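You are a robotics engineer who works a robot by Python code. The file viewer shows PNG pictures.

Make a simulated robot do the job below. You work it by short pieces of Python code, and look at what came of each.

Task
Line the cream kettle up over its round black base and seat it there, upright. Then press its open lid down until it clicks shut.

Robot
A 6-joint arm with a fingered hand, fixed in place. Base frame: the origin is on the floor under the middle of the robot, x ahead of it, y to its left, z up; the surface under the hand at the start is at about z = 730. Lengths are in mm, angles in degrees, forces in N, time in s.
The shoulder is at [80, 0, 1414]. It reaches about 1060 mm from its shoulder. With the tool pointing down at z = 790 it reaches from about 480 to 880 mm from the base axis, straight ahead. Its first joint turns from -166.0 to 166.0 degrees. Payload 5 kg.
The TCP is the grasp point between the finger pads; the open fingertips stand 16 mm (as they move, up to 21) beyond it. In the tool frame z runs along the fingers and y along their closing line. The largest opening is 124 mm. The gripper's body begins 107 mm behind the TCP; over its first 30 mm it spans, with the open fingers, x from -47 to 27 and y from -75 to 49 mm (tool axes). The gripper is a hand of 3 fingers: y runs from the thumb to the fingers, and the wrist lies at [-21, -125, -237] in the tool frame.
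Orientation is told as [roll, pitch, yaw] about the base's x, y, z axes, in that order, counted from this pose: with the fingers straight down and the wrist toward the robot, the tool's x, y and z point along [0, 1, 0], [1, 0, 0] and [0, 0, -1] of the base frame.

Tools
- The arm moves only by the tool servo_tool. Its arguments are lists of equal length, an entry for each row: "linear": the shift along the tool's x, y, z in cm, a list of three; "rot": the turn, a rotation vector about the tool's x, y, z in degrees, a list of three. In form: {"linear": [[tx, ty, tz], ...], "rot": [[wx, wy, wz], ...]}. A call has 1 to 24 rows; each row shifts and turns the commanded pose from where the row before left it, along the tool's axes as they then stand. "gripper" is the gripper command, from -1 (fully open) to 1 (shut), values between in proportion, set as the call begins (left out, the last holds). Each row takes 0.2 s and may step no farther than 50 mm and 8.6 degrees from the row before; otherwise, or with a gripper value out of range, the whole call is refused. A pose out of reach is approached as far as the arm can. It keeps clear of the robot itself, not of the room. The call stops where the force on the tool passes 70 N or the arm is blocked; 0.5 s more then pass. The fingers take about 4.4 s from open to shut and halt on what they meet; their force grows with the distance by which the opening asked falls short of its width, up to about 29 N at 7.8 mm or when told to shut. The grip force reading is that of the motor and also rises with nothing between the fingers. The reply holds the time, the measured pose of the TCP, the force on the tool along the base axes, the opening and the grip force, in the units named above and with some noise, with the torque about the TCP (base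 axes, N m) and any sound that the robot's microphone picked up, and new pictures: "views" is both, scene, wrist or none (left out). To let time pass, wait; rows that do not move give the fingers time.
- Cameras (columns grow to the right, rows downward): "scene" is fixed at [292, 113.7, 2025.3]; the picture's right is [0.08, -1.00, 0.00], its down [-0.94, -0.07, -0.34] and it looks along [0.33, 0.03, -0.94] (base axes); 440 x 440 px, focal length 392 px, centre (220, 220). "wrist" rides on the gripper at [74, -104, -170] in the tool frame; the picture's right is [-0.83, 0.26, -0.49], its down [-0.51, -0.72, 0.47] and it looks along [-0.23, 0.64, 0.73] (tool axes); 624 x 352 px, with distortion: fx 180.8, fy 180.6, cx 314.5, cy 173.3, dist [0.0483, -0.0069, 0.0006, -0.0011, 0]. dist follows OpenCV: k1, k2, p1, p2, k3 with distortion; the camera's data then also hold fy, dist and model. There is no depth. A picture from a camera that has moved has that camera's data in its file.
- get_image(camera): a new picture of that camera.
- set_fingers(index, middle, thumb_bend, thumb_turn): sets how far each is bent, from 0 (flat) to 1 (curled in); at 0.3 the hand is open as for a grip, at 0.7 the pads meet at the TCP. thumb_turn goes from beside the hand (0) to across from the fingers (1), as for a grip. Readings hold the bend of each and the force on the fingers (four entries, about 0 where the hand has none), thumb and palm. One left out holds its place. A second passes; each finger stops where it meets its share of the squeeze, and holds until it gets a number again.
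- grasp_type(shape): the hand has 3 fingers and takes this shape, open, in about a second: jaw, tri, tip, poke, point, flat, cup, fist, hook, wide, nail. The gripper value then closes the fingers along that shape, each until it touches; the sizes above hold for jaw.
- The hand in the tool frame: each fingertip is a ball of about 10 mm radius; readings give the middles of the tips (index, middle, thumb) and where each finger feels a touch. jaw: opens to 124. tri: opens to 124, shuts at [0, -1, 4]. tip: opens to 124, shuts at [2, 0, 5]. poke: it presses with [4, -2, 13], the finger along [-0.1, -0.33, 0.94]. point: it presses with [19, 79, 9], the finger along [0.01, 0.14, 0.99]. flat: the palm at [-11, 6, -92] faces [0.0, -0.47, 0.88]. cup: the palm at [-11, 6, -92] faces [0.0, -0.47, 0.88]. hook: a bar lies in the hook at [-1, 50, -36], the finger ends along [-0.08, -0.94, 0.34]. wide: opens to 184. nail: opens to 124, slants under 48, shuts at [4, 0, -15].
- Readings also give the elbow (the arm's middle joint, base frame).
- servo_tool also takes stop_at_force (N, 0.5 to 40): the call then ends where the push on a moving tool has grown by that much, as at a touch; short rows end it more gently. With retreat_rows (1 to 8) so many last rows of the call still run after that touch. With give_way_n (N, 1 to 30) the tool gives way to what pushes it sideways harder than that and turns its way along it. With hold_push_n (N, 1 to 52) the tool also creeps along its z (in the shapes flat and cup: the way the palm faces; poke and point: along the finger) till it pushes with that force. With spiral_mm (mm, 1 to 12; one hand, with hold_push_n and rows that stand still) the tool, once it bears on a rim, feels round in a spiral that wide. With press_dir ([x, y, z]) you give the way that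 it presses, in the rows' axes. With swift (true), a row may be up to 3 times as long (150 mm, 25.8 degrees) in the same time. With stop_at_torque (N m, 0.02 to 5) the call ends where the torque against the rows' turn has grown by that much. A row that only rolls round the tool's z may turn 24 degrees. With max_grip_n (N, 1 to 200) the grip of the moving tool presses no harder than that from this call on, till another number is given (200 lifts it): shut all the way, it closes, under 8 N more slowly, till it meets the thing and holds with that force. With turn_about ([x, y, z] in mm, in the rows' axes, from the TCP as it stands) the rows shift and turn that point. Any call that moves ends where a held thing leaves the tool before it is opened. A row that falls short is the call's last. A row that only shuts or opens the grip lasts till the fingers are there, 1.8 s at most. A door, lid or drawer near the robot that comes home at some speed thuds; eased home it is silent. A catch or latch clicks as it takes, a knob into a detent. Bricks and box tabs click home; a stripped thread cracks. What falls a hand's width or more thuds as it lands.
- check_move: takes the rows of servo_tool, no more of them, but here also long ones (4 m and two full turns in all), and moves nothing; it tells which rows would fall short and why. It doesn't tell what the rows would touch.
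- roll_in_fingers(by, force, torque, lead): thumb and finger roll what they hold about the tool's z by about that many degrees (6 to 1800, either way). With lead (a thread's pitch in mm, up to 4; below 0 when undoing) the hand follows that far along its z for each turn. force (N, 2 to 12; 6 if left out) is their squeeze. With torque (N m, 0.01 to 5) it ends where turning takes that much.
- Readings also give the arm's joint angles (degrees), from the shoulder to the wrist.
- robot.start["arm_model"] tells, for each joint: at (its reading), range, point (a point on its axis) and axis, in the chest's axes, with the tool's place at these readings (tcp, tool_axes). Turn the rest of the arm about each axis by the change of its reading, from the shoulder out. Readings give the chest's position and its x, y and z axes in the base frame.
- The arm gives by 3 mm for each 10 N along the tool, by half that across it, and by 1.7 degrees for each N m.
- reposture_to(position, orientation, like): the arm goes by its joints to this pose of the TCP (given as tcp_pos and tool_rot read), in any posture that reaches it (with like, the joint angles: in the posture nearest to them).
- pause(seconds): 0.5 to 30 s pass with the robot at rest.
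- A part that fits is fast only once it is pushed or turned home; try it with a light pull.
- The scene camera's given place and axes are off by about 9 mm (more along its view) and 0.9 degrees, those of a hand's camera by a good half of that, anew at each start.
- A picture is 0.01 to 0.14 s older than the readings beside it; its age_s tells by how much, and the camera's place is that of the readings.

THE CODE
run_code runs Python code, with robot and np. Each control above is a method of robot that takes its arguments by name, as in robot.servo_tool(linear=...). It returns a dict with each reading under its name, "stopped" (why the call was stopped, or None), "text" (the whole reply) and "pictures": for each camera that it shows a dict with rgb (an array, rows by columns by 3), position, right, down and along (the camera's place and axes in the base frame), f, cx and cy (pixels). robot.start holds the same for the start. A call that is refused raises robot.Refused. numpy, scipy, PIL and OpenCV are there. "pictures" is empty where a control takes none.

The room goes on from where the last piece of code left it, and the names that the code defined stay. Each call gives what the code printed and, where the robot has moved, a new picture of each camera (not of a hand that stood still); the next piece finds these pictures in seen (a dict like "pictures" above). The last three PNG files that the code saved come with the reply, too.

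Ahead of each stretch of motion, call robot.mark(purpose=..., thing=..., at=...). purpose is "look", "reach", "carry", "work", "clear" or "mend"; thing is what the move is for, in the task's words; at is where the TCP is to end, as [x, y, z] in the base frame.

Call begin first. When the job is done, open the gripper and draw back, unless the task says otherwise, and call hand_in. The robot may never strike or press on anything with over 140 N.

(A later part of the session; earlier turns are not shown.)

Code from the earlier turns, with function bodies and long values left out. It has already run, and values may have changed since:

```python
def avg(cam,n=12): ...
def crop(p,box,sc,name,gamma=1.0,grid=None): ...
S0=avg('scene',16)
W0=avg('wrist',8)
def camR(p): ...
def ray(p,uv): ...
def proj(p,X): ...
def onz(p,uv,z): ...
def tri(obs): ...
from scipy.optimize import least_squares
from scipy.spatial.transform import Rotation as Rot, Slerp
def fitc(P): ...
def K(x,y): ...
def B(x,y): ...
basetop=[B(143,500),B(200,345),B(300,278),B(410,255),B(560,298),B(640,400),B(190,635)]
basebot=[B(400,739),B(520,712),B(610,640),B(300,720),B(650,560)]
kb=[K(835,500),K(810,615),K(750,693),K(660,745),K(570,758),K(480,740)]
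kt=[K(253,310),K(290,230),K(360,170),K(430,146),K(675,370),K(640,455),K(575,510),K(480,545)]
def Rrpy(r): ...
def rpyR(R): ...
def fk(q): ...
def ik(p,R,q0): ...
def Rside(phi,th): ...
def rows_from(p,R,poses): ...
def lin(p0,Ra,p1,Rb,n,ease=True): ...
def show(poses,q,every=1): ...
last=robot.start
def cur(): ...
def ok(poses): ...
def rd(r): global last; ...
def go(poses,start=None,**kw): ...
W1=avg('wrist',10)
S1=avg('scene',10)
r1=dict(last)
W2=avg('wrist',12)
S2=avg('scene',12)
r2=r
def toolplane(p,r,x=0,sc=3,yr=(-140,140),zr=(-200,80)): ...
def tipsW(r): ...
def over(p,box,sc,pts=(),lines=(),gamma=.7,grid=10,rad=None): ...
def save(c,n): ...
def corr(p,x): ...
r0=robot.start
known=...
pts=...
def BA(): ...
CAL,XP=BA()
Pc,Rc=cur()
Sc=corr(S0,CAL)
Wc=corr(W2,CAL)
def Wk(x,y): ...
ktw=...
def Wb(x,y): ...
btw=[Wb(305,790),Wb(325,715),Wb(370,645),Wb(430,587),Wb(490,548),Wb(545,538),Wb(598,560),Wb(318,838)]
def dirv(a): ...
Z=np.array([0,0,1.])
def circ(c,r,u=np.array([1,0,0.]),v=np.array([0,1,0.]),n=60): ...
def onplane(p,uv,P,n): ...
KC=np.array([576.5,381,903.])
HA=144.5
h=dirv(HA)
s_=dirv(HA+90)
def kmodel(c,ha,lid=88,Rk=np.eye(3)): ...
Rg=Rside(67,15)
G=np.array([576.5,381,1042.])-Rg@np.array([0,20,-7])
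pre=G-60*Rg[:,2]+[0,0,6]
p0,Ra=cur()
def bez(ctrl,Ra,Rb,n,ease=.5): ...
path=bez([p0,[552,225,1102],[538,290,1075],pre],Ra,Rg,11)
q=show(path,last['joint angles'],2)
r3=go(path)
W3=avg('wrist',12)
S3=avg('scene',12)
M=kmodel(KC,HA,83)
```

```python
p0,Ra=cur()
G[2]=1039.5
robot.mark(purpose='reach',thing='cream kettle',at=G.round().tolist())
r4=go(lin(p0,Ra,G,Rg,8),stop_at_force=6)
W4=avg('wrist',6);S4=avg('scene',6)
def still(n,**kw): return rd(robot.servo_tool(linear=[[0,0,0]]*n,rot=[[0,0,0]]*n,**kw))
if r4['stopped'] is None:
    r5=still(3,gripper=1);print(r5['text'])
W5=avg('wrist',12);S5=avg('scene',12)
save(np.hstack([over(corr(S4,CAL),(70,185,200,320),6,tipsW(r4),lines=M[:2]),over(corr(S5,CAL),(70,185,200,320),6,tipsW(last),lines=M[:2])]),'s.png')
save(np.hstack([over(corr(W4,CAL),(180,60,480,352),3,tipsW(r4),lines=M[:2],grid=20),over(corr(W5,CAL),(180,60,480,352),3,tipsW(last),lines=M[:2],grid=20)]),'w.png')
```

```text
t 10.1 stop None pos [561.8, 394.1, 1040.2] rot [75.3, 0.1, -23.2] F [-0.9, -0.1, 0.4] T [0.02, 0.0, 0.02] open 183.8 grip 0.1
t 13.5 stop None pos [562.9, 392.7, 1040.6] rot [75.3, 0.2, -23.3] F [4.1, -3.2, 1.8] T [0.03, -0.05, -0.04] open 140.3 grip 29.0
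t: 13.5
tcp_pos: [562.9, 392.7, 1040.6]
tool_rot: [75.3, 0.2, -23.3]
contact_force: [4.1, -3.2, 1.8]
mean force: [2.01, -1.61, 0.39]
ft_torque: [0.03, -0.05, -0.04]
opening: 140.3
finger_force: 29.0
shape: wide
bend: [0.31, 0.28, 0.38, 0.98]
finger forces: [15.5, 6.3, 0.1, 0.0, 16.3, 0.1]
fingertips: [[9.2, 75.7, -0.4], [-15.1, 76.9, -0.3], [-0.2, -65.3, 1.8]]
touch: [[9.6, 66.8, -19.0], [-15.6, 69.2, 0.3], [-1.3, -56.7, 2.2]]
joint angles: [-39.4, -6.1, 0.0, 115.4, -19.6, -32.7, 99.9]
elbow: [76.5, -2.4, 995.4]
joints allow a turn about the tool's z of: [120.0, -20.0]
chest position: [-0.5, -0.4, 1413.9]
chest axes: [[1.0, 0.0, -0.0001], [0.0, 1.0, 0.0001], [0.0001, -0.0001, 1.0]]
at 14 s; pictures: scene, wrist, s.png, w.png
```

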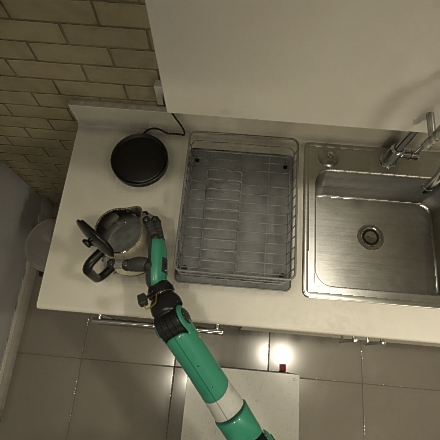

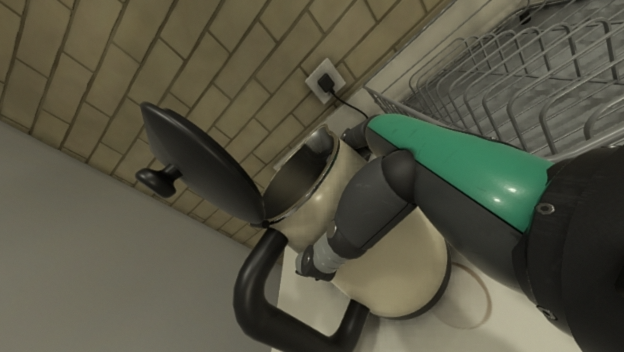

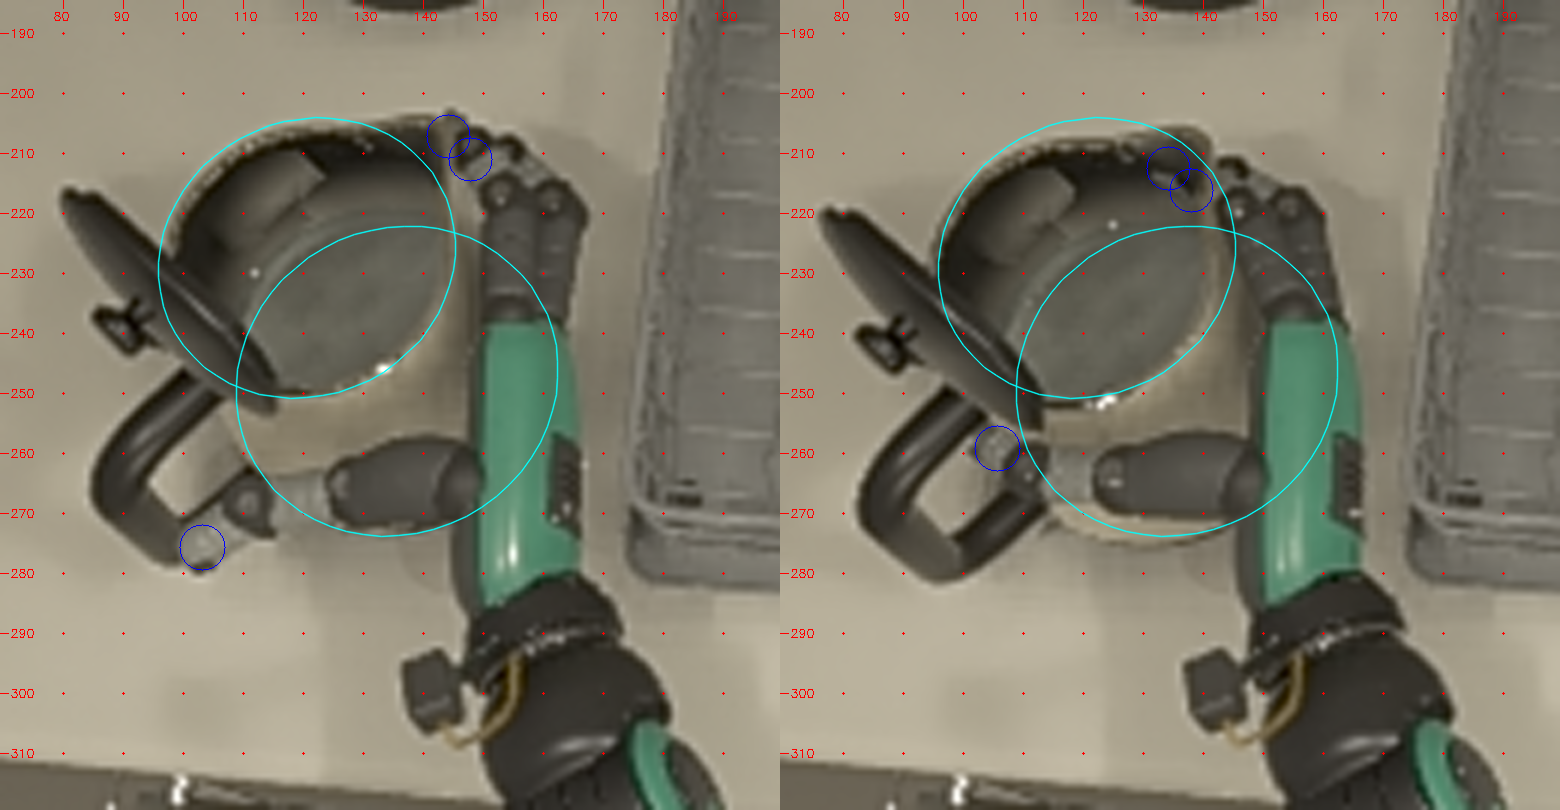

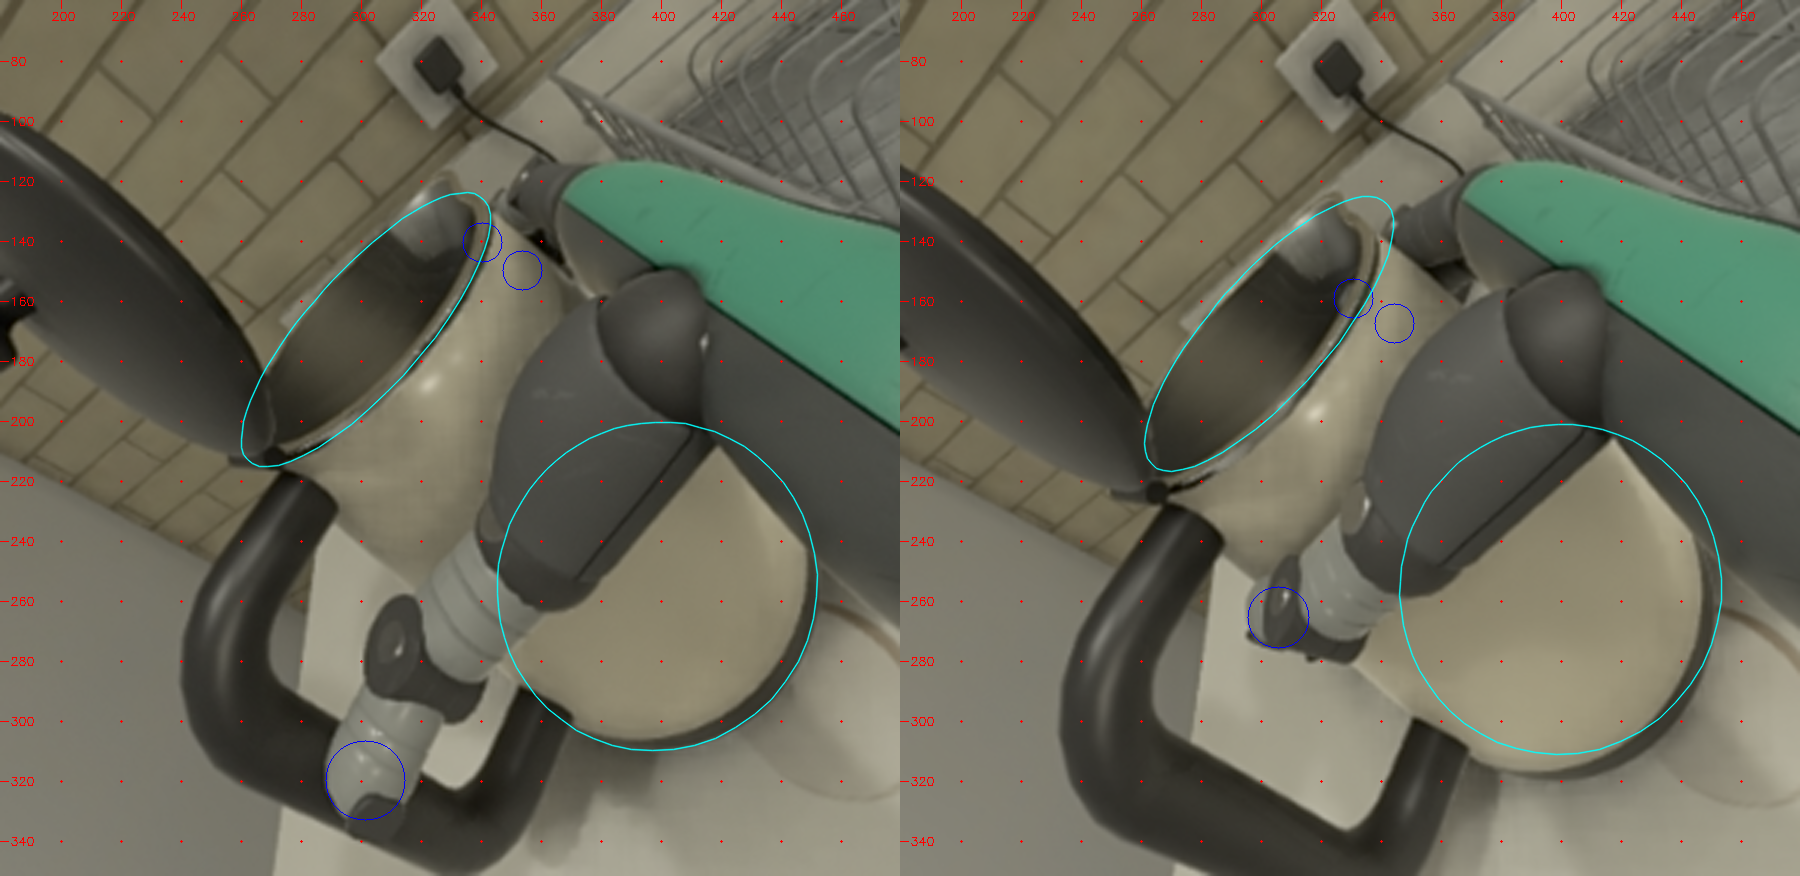

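```python
p0,Ra=cur()
robot.mark(purpose='carry',thing='cream kettle',at=[853,416,1060])
r6=go(lin(p0,Ra,p0+[4,0,30],Ra,7,True));print(r6['text'])
W6=avg('wrist',12);S6=avg('scene',12)
KC2=KC+[-7,6,0]
d=np.array(r6['tcp_pos'])-r5['tcp_pos']
save(np.hstack([over(corr(S5,CAL),(70,185,200,320),6,lines=kmodel(KC2,HA)[:2]),over(corr(S6,CAL),(70,185,200,320),6,lines=kmodel(KC2+d,HA)[:2])]),'s.png')
save(np.hstack([over(corr(W5,CAL),(180,60,480,352),3,lines=kmodel(KC2,HA)[:2],grid=20),over(corr(W6,CAL),(180,60,480,352),3,lines=kmodel(KC2+d,HA)[:2],grid=20)]),'w.png')
```

```text
t 16.0 stop None pos [563.1, 394.0, 1071.3] rot [75.3, -0.1, -23.3] F [0.3, 0.3, -14.6] T [0.0, -0.12, 0.01] open 122.4 grip 28.8
t: 16.0
tcp_pos: [563.1, 394.0, 1071.3]
tool_rot: [75.3, -0.1, -23.3]
contact_force: [0.3, 0.3, -14.6]
ft_torque: [0.0, -0.12, 0.01]
opening: 122.4
finger_force: 28.8
shape: wide
bend: [0.3, 0.27, 0.41, 0.98]
finger forces: [20.2, 8.0, 0.1, 0.0, 28.8, 0.0]
fingertips: [[5.7, 76.5, 0.5], [-18.0, 78.4, 1.0], [-1.4, -64.9, 2.8]]
touch: [[8.4, 68.2, -17.0], [-19.3, 70.8, 0.3], [-1.2, -55.2, -7.8]]
joint angles: [-39.2, -4.8, 0.0, 118.9, -16.8, -37.1, 96.6]
elbow: [81.4, 3.9, 997.5]
joints allow a turn about the tool's z of: [110.0, -20.0]
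chest position: [-0.2, -0.0, 1413.9]
chest axes: [[1.0, 0.0, -0.0003], [0.0, 1.0, -0.0003], [0.0003, 0.0003, 1.0]]
at 16 s; pictures: scene, wrist, s.png, w.png
```

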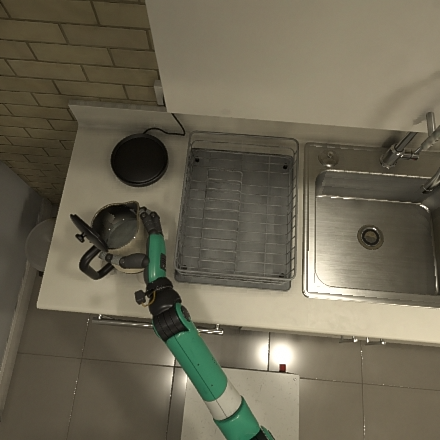

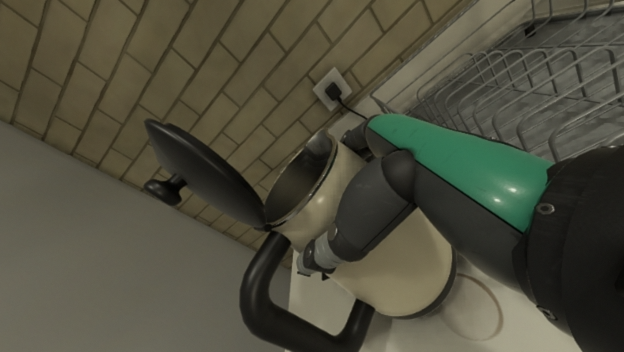

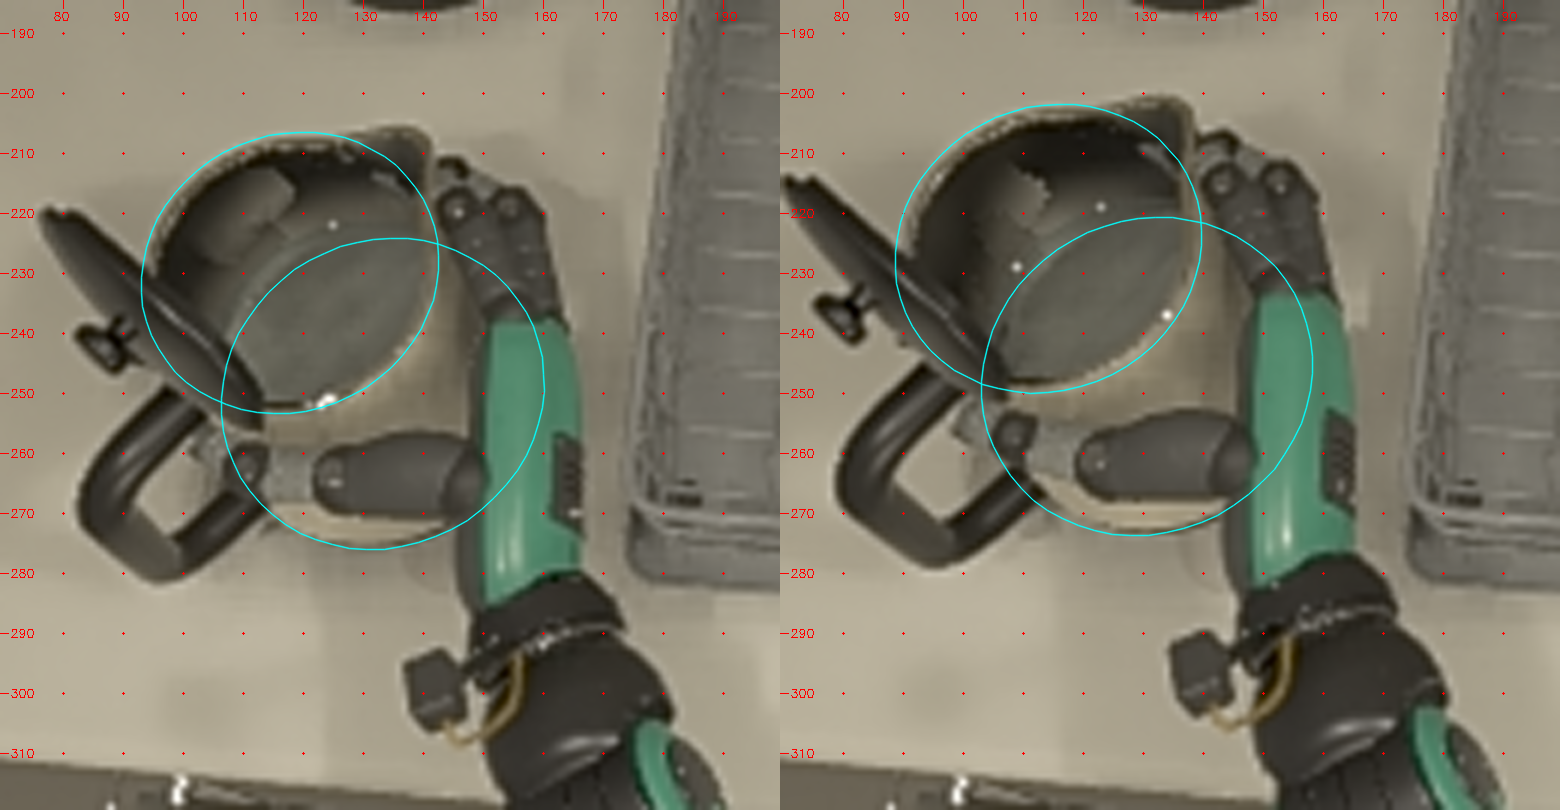

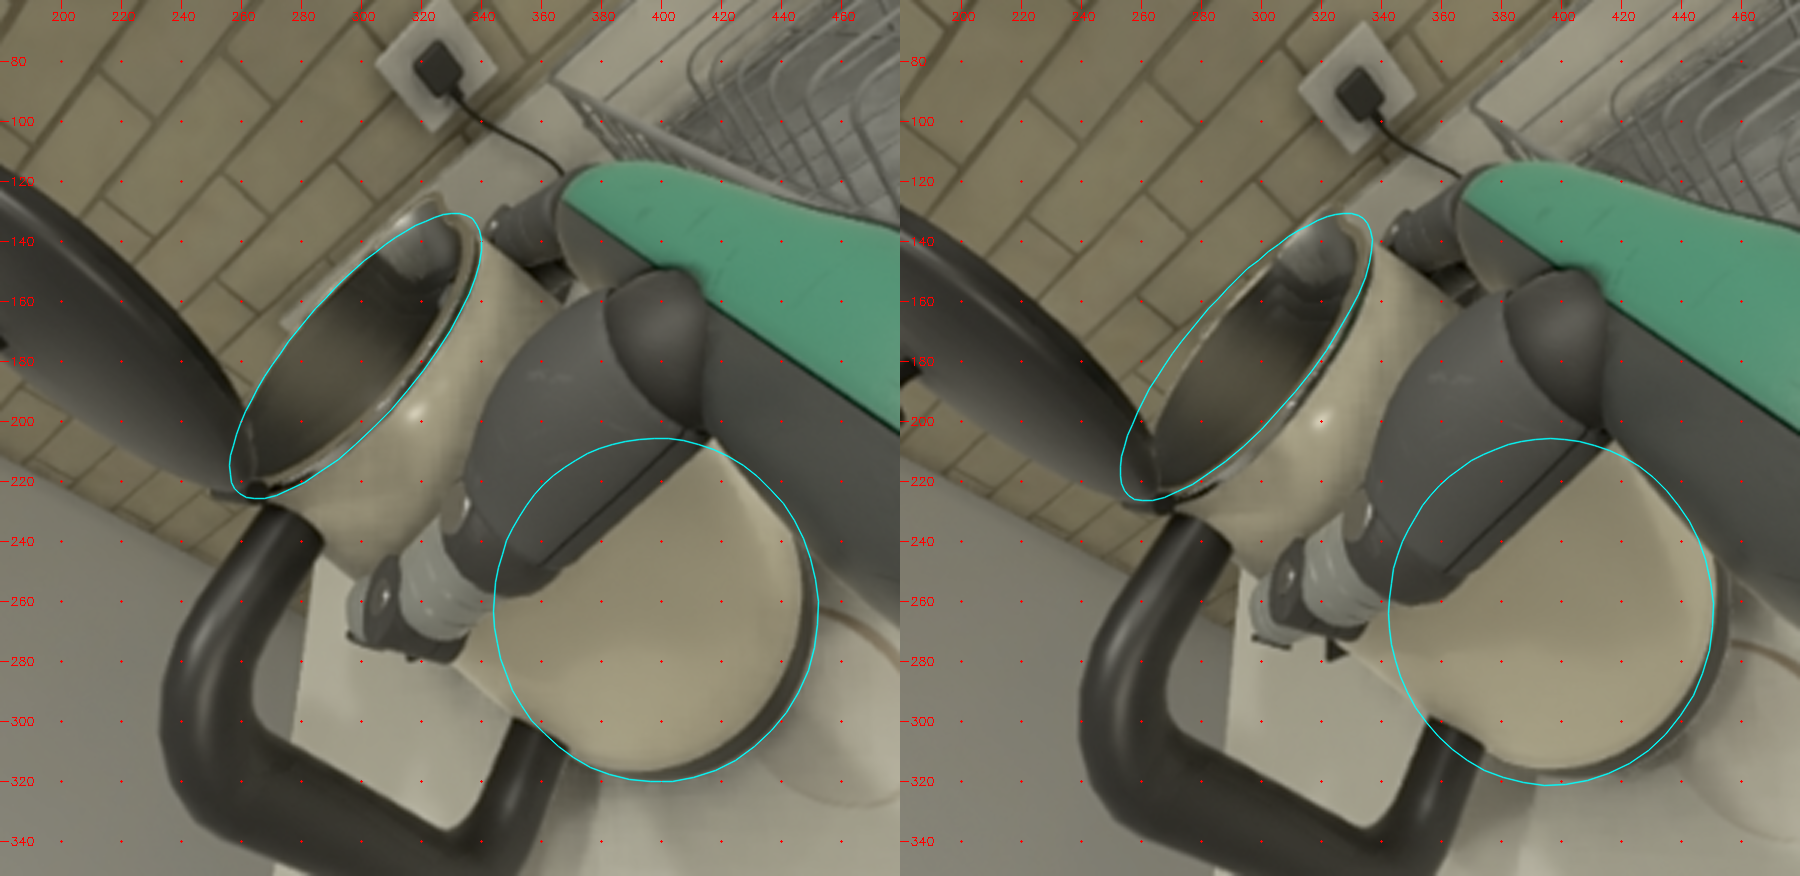

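```python
from scipy.ndimage import map_coordinates, gaussian_filter
def gray(p): return np.sqrt(p['rgb'].mean(2))
def lk(pa,pb,uv,guess,w):
    A=gaussian_filter(gray(pa),.7);Bm=gaussian_filter(gray(pb),.7)
    yy,xx=np.mgrid[-w:w+1,-w:w+1];a=map_coordinates(A,[yy+uv[1],xx+uv[0]],order=3);a=(a-a.mean())/a.std()
    def f(d):
        b=map_coordinates(Bm,[yy+d[1],xx+d[0]],order=3);return ((b-b.mean())/b.std()-a).ravel()
    r=least_squares(f,guess,loss='soft_l1',f_scale=.2);return r.x
S5c,W5c=corr(S5,CAL),corr(W5,CAL)
KC2=KC+[-6.5,6.5,0]
knob=tri([(S5c,(86.3,242.3)),(W5c,(155,182))]);print('knob',knob,(knob[0]-KC2)@np.c_[h,s_,Z])
LM=[('S',(86.3,242.3),(79.8,237.3),6,knob[0]),('W',(155,182),(163,192),20,knob[0]),
('S',(139,207.3),(135.5,202.3),3,KC2-78*h+191*Z),('W',(324,125),(322.5,131),5,KC2-78*h+191*Z),
('W',(265,224),(268,228),6,KC2+62*h+10*s_+192*Z),('W',(351,300),(355.5,299.5),6,KC2+75*h+58*Z),
('W',(328,335),(334,335),8,KC2+110*h+60*Z),('W',(286,241),(289.5,243),6,KC2+64*h+160*Z),
('S',(96,279),(95.5,276.8),6,KC2+128*h+50*Z),('S',(85,268),(81.5,265),5,KC2+122*h+168*Z),
('W',(268,303),(273,303),9,KC2+108*h+155*Z)]
def kpose(Sx,Wx,guess,c0,rv0=np.zeros(3)):
    obs=[]
    for (c,uv,_,w,X),g in zip(LM,guess):
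        if g is None: continue
        pa,pb=(S5c,corr(Sx,CAL)) if c=='S' else (W5c,corr(Wx,CAL))
        rr=ray(pa,uv)[0];X=pa['position']+rr*np.dot(X-pa['position'],rr)
        obs.append((pb,X-KC2,lk(pa,pb,uv,g,w),.3 if c=='S' else .8))
    f=lambda v:np.concatenate([(proj(p,v[:3]+Rot.from_rotvec(v[3:],degrees=True).apply(X))[0]-u)/s for p,X,u,s in obs])
    r=least_squares(f,np.r_[c0,rv0],loss='soft_l1');print('pose',r.x,'res',r.fun.round(1));return r.x
v6=kpose(S6,W6,[l[2] for l in LM],KC2+d)
M6=kmodel(v6[:3],HA,83,Rot.from_rotvec(v6[3:],degrees=True).as_matrix())
save(over(corr(W6,CAL),(120,90,480,352),3.5,lines=M6,grid=20),'w.png')
# base, closer look
BC=np.array([858,409,903.])
save(over(Sc,(100,120,180,195),12,lines=[circ(BC,85.3),circ(BC+26*Z,89),circ(BC+20*Z,80)],gamma=.45),'b.png')
```

```text
knob (array([ 508.66,  428.14, 1175.79]), [array([ 0., -0.]), array([-0.2,  0.1])]) [ 73.54   2.53 272.79]
pose [571.6  380.59 926.86  -3.28   0.61  -0.57] res [ 0.8 -0.5  1.3  0.6  0.1  0.1 -0.5 -4.4 -0.9  0.2 -0.6  0.1 -0.3  0.
 -0.3 -0.7  0.7 -0.1 -0.5  0.9  0.   0.6]
at 16 s; pictures: w.png, b.png
```

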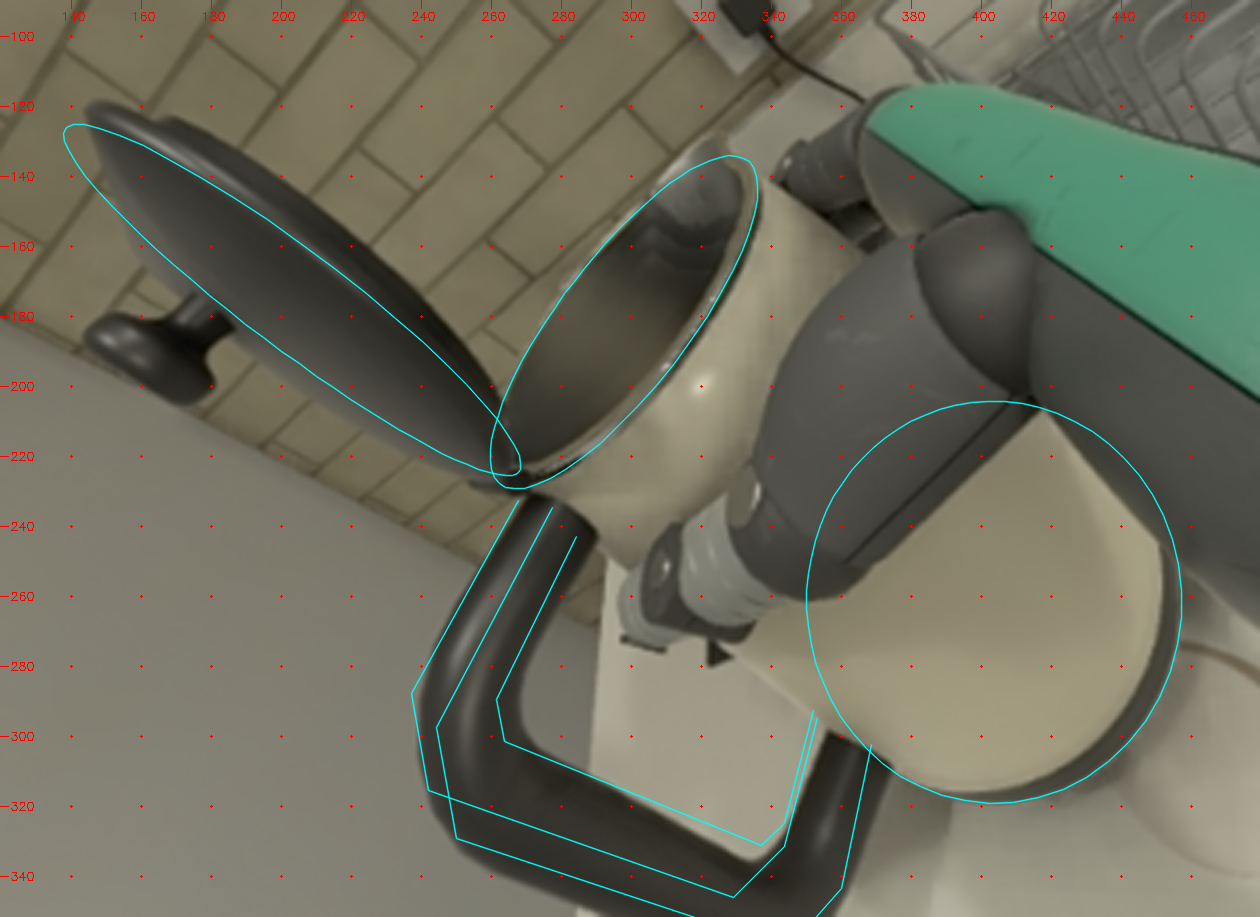

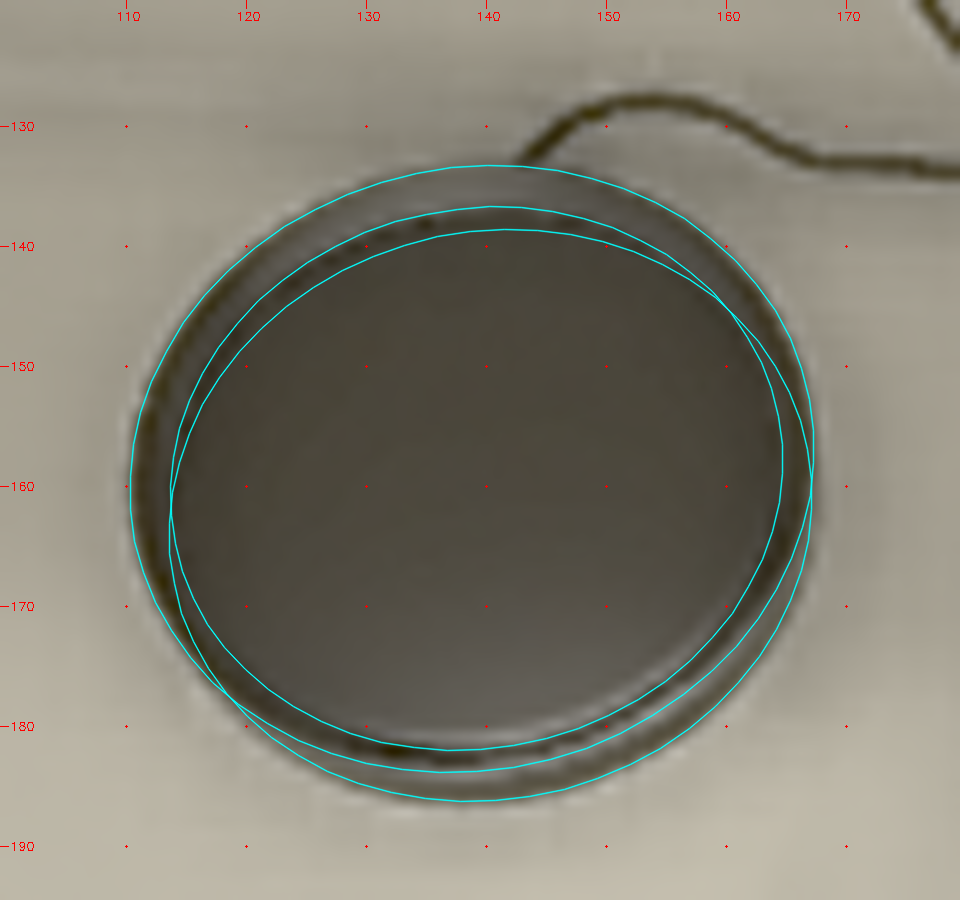

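```python
p0,Ra=cur()
Rfix=Rot.from_rotvec(-np.r_[v6[3:5],0],degrees=True).as_matrix()
off=Rfix@(p0-v6[:3]);Rb=Rfix@Ra
hov=np.r_[BC[:2],941]+off;print(off,hov,rpyR(Rb))
path=bez([p0,p0+[40,3,45],hov+[-50,-4,30],hov],Ra,Rb,20,.8)
show(path,last['joint angles'],2)
robot.mark(purpose='carry',thing='cream kettle',at=(hov-[0,0,18]).round().tolist())
r7=go(path);print(r7['text'])
W7=avg('wrist',14);S7=avg('scene',14)
def guess_for(Sx,Wx,c,rv):
    out=[]
    for (cc,uv,_,w,X) in LM:
        pa,pb=(S5c,corr(Sx,CAL)) if cc=='S' else (W5c,corr(Wx,CAL))
        rr=ray(pa,uv)[0];X=pa['position']+rr*np.dot(X-pa['position'],rr)
        out.append(proj(pb,c+Rot.from_rotvec(rv,degrees=True).apply(X-KC2))[0])
    return out
c7=np.array(r7['tcp_pos'])-off;print(c7)
v7=kpose(S7,W7,guess_for(S7,W7,c7,[0,0,-.5]),c7)
M7=kmodel(v7[:3],HA,83,Rot.from_rotvec(v7[3:],degrees=True).as_matrix())
BL=[circ(BC,85.3),circ(BC+26*Z,89)]
save(np.hstack([over(corr(W7,CAL),(320,190,490,352),5,lines=l) for l in ([],M7[:1]+BL)]),'w.png')
save(np.hstack([over(corr(S7,CAL),(70,90,190,200),7,lines=l) for l in ([],M7+BL)]),'s.png')
```

```text
[-10.04   5.12 144.87] [ 847.96  414.12 1085.87] [ 78.56   0.64 -23.28]
[ 565.  394. 1073.] q [-39.  -5. 119. -17. -37.  97.] err 0.0 elb [ 85.   4. 997.] wr [ 357.  228. 1113.]
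[ 574.  395. 1081.] q [-39.  -3. 118. -16. -38.  95.] err 0.0 elb [ 93.  10. 998.] wr [ 367.  228. 1119.]
[ 595.  396. 1090.] q [-37.  -0. 117. -13. -39.  93.] err 0.0 elb [109.  22. 999.] wr [ 387.  229. 1128.]
[ 629.  399. 1099.] q [-34.   4. 113.  -8. -38.  89.] err 0.0 elb [ 135.   38. 1003.] wr [ 421.  231. 1135.]
[ 676.  402. 1105.] q [-31.   9. 107.  -4. -37.  85.] err 0.0 elb [ 171.   55. 1011.] wr [ 468.  234. 1140.]
[ 728.  405. 1107.] q [-28.  15.  99.   1. -35.  81.] err 0.0 elb [ 210.   71. 1025.] wr [ 520.  238. 1140.]
[ 776.  409. 1104.] q [-26.  21.  90.   5. -31.  78.] err 0.0 elb [ 247.   82. 1041.] wr [ 568.  241. 1135.]
[ 812.  411. 1098.] q [-25.  26.  82.   9. -27.  74.] err 0.0 elb [ 275.   90. 1057.] wr [ 604.  243. 1128.]
[ 835.  413. 1092.] q [-24.  28.  76.  12. -24.  71.] err 0.0 elb [ 292.   95. 1068.] wr [ 627.  245. 1121.]
[ 846.  414. 1087.] q [-24.  30.  73.  14. -23.  70.] err 0.0 elb [ 301.   97. 1074.] wr [ 638.  245. 1115.]
[ 848.  414. 1086.] q [-24.  30.  72.  15. -22.  69.] err 0.0 elb [ 303.   98. 1076.] wr [ 640.  246. 1113.]
t 20.3 stop None pos [850.0, 414.0, 1082.8] rot [78.2, 0.8, -23.0] F [-0.1, -0.9, -14.9] T [0.02, -0.11, 0.0] open 122.3 grip 29.1
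t: 20.3
tcp_pos: [850.0, 414.0, 1082.8]
tool_rot: [78.2, 0.8, -23.0]
contact_force: [-0.1, -0.9, -14.9]
ft_torque: [0.02, -0.11, 0.0]
opening: 122.3
finger_force: 29.1
shape: wide
bend: [0.3, 0.27, 0.41, 0.99]
finger forces: [18.7, 7.8, 0.0, 0.1, 26.6, 0.0]
fingertips: [[6.6, 75.1, 0.4], [-17.2, 78.0, -0.1], [-3.1, -64.0, 3.1]]
touch: [[7.2, 68.5, -15.8], [-17.7, 72.0, 0.0], [-2.1, -54.4, -8.3]]
joint angles: [-23.4, 30.5, 0.0, 71.4, 15.8, -22.5, 67.7]
elbow: [303.7, 96.2, 1076.8]
joints allow a turn about the tool's z of: [120.0, 0.0]
chest position: [1.5, 1.4, 1413.2]
chest axes: [[1.0, 0.0, -0.0007], [0.0, 1.0, -0.0003], [0.0007, 0.0003, 1.0]]
[860.04 408.88 937.93]
pose [850.85 391.11 941.19  -5.86   1.86  -1.68] res [ -0.4   0.9   0.1  -0.4  10.6  -0.5  -7.6  14.2  -0.9  -1.5   7.9   4.1
   0.5  -0.3   1.   -2.5 -13.3 -29.6  -0.8   2.2   0.1   0.1]
at 20 s; pictures: scene, wrist, w.png, s.png
```

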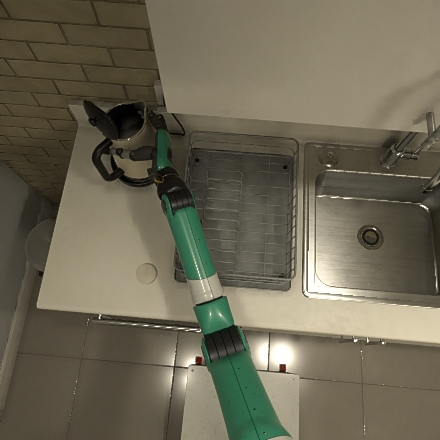

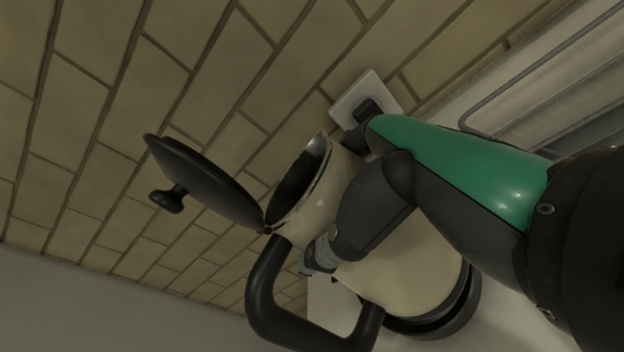

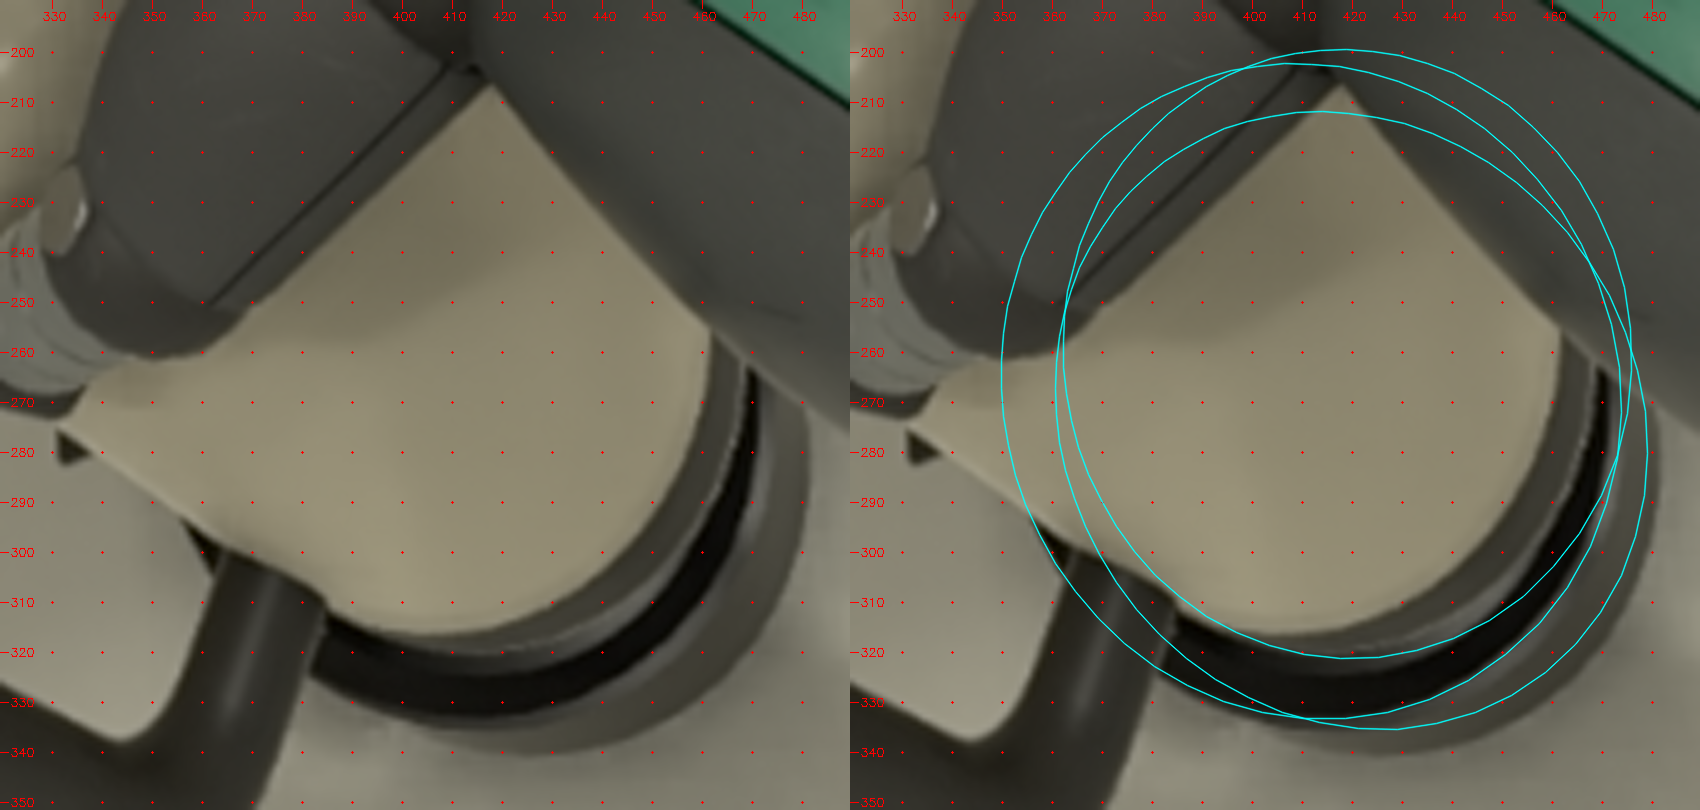

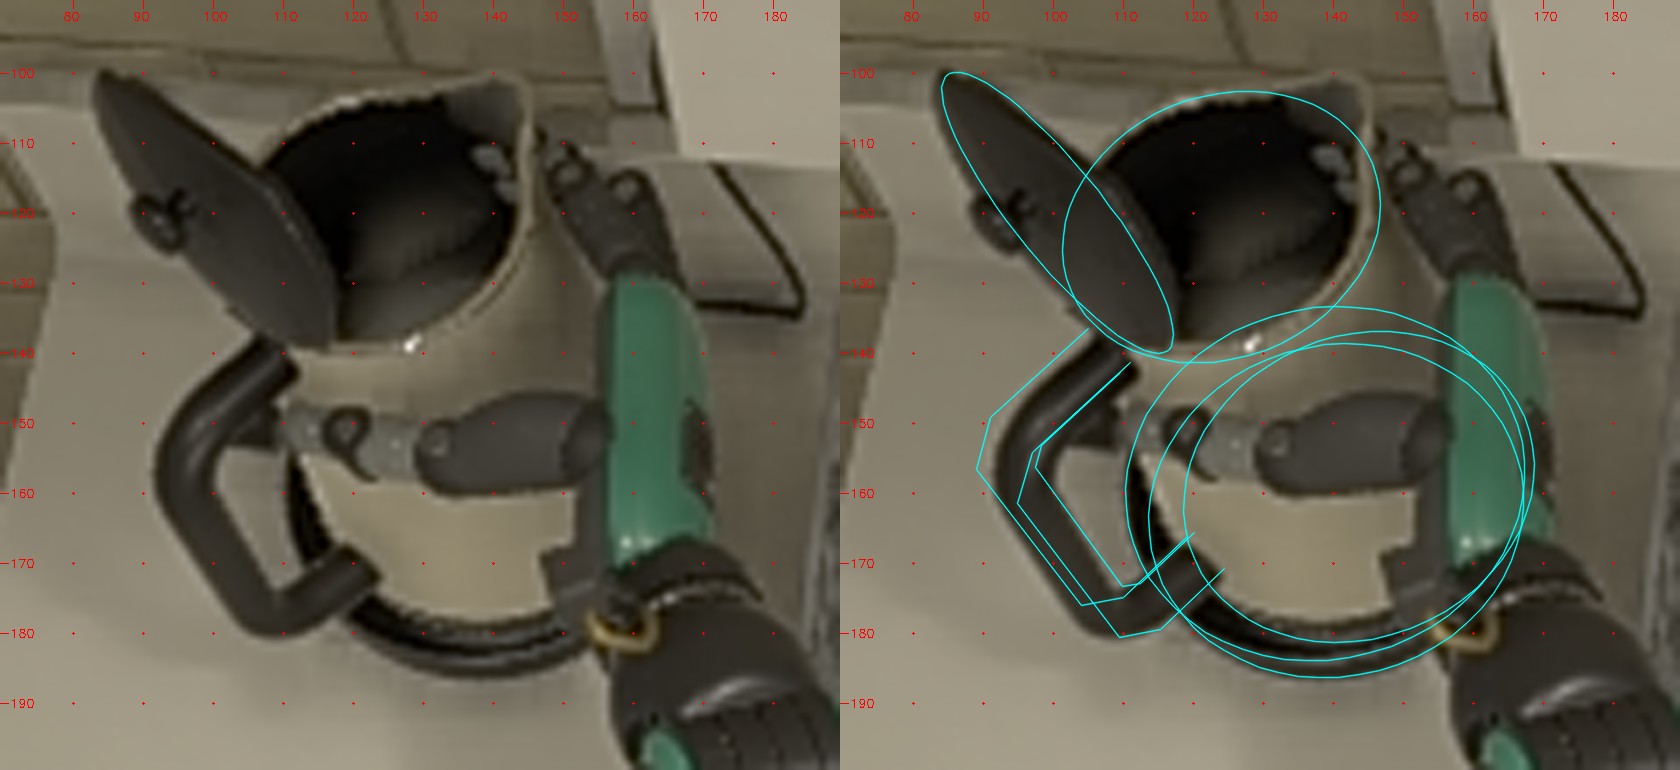

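```python
save(np.hstack([over(W5,(120,90,400,352),3.3,grid=10),over(W7,(120,90,400,352),3.3,grid=10,gamma=.6)]),'w.png')
save(np.hstack([over(S5,(70,200,150,290),10),over(S7,(78,95,158,185),10,gamma=.6)]),'s.png')
def edges(p,seed,cen,sign,w=2.5,n=25):
    # seed polyline -> subpixel edge points along radial lines from cen
    g=gaussian_filter(p['rgb'].mean(2),.5);seed=np.array(seed,float);cen=np.array(cen,float)
    a=np.unwrap(np.arctan2(*(seed-cen).T[::-1]));r=np.linalg.norm(seed-cen,axis=1);o=np.argsort(a)
    out=[]
    for t in np.linspace(a.min(),a.max(),n):
        r0=np.interp(t,a[o],r[o]);rs=np.arange(r0-w,r0+w,.05);u=cen+np.outer(rs,[np.cos(t),np.sin(t)])
        v=map_coordinates(g,[u[:,1],u[:,0]],order=3);out.append(u[np.argmax(sign*np.gradient(v))])
    return np.array(out)
E={}
E['W5']=edges(W5,[(446,255),(444,280),(432,302),(415,313.5),(395,317),(375,313)],(396,260),-1)
E['W4']=edges(W4,[(448,248),(445,272),(433,292),(415,303),(395,306),(375,302)],(396,253),-1)
E['W7']=edges(W7,[(461.5,262),(458,284),(447,302),(428,313.5),(405,316.5),(389,313)],(408,260),-1)
E['S0']=edges(S0,[(161,250),(158.5,258),(152.5,265.5),(142,271.5),(133,272.3),(126,271.5)],(135,247),-1,1.2)
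E['S7']=edges(S7,[(123.5,174.5),(128,177),(137,178.3),(145,177.3)],(139,156),-1,1.5)
for z in (905,910,915,920):
    print(z,[ (k,fitc(onz(corr(p,CAL),E[k],z))[0].round(1)) for k,p in (('S0',S0),('W4',W4),('W5',W5))])
E['W7b']=edges(W7,[(481,275),(478,300),(465,323),(448,336),(428,340.5),(412,339)],(422,277),1)
E['S7b']=edges(S0,[(122,181.3),(128,184.5),(139,186.5),(152,183.7),(162,175.7),(166.5,167)],(140,162),1,1.5)
for z in (895,900,905,910): print('base',z,fitc(onz(corr(W7,CAL),E['W7b'],z)),fitc(onz(Sc,E['S7b'],z)))
for z in (940,945,950,955): print('k',z,fitc(onz(corr(W7,CAL),E['W7'],z)),fitc(onz(Sc,E['S7'],z)))
```

```text
905 [('S0', array([578. , 382.9,  77.9])), ('W4', array([583.2, 383.2,  81.9])), ('W5', array([576.3, 391.5,  81.9]))]
910 [('S0', array([576.7, 381.7,  77.6])), ('W4', array([579.6, 381.6,  80.3])), ('W5', array([572.8, 389.8,  80.3]))]
915 [('S0', array([575.4, 380.5,  77.2])), ('W4', array([576.1, 380. ,  78.6])), ('W5', array([569.4, 388. ,  78.7]))]
920 [('S0', array([574.1, 379.3,  76.9])), ('W4', array([572.5, 378.4,  77. ])), ('W5', array([566. , 386.3,  77. ]))]
base 895 (array([863.06, 414.05,  92.18]), np.float64(0.24996874077184827)) (array([865.49, 413.02,  90.68]), np.float64(0.6710753715496622))
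base 900 (array([860.16, 412.43,  90.64]), np.float64(0.24578005916711732)) (array([862.92, 411.69,  90.28]), np.float64(0.6681029668539509))
base 905 (array([857.26, 410.82,  89.1 ]), np.float64(0.24159137910332618)) (array([860.36, 410.37,  89.88]), np.float64(0.665130561733335))
base 910 (array([854.36, 409.2 ,  87.55]), np.float64(0.2374026981045887)) (array([857.79, 409.04,  89.47]), np.float64(0.6621581568410448))
k 940 (array([859.72, 404.97,  79.51]), np.float64(0.5241520021194219)) (array([871.07, 404.83,  87.6 ]), np.float64(0.8260889300176899))
k 945 (array([856.37, 403.24,  77.94]), np.float64(0.5138090483845588)) (array([868.37, 403.49,  87.2 ]), np.float64(0.8222780025264171))
k 950 (array([853.02, 401.52,  76.37]), np.float64(0.5034660942257858)) (array([865.67, 402.14,  86.79]), np.float64(0.8184670761474138))
k 955 (array([849.67, 399.8 ,  74.8 ]), np.float64(0.49312313929434026)) (array([862.97, 400.8 ,  86.39]), np.float64(0.8146561519292703))
at 20 s; pictures: w.png, s.png
```

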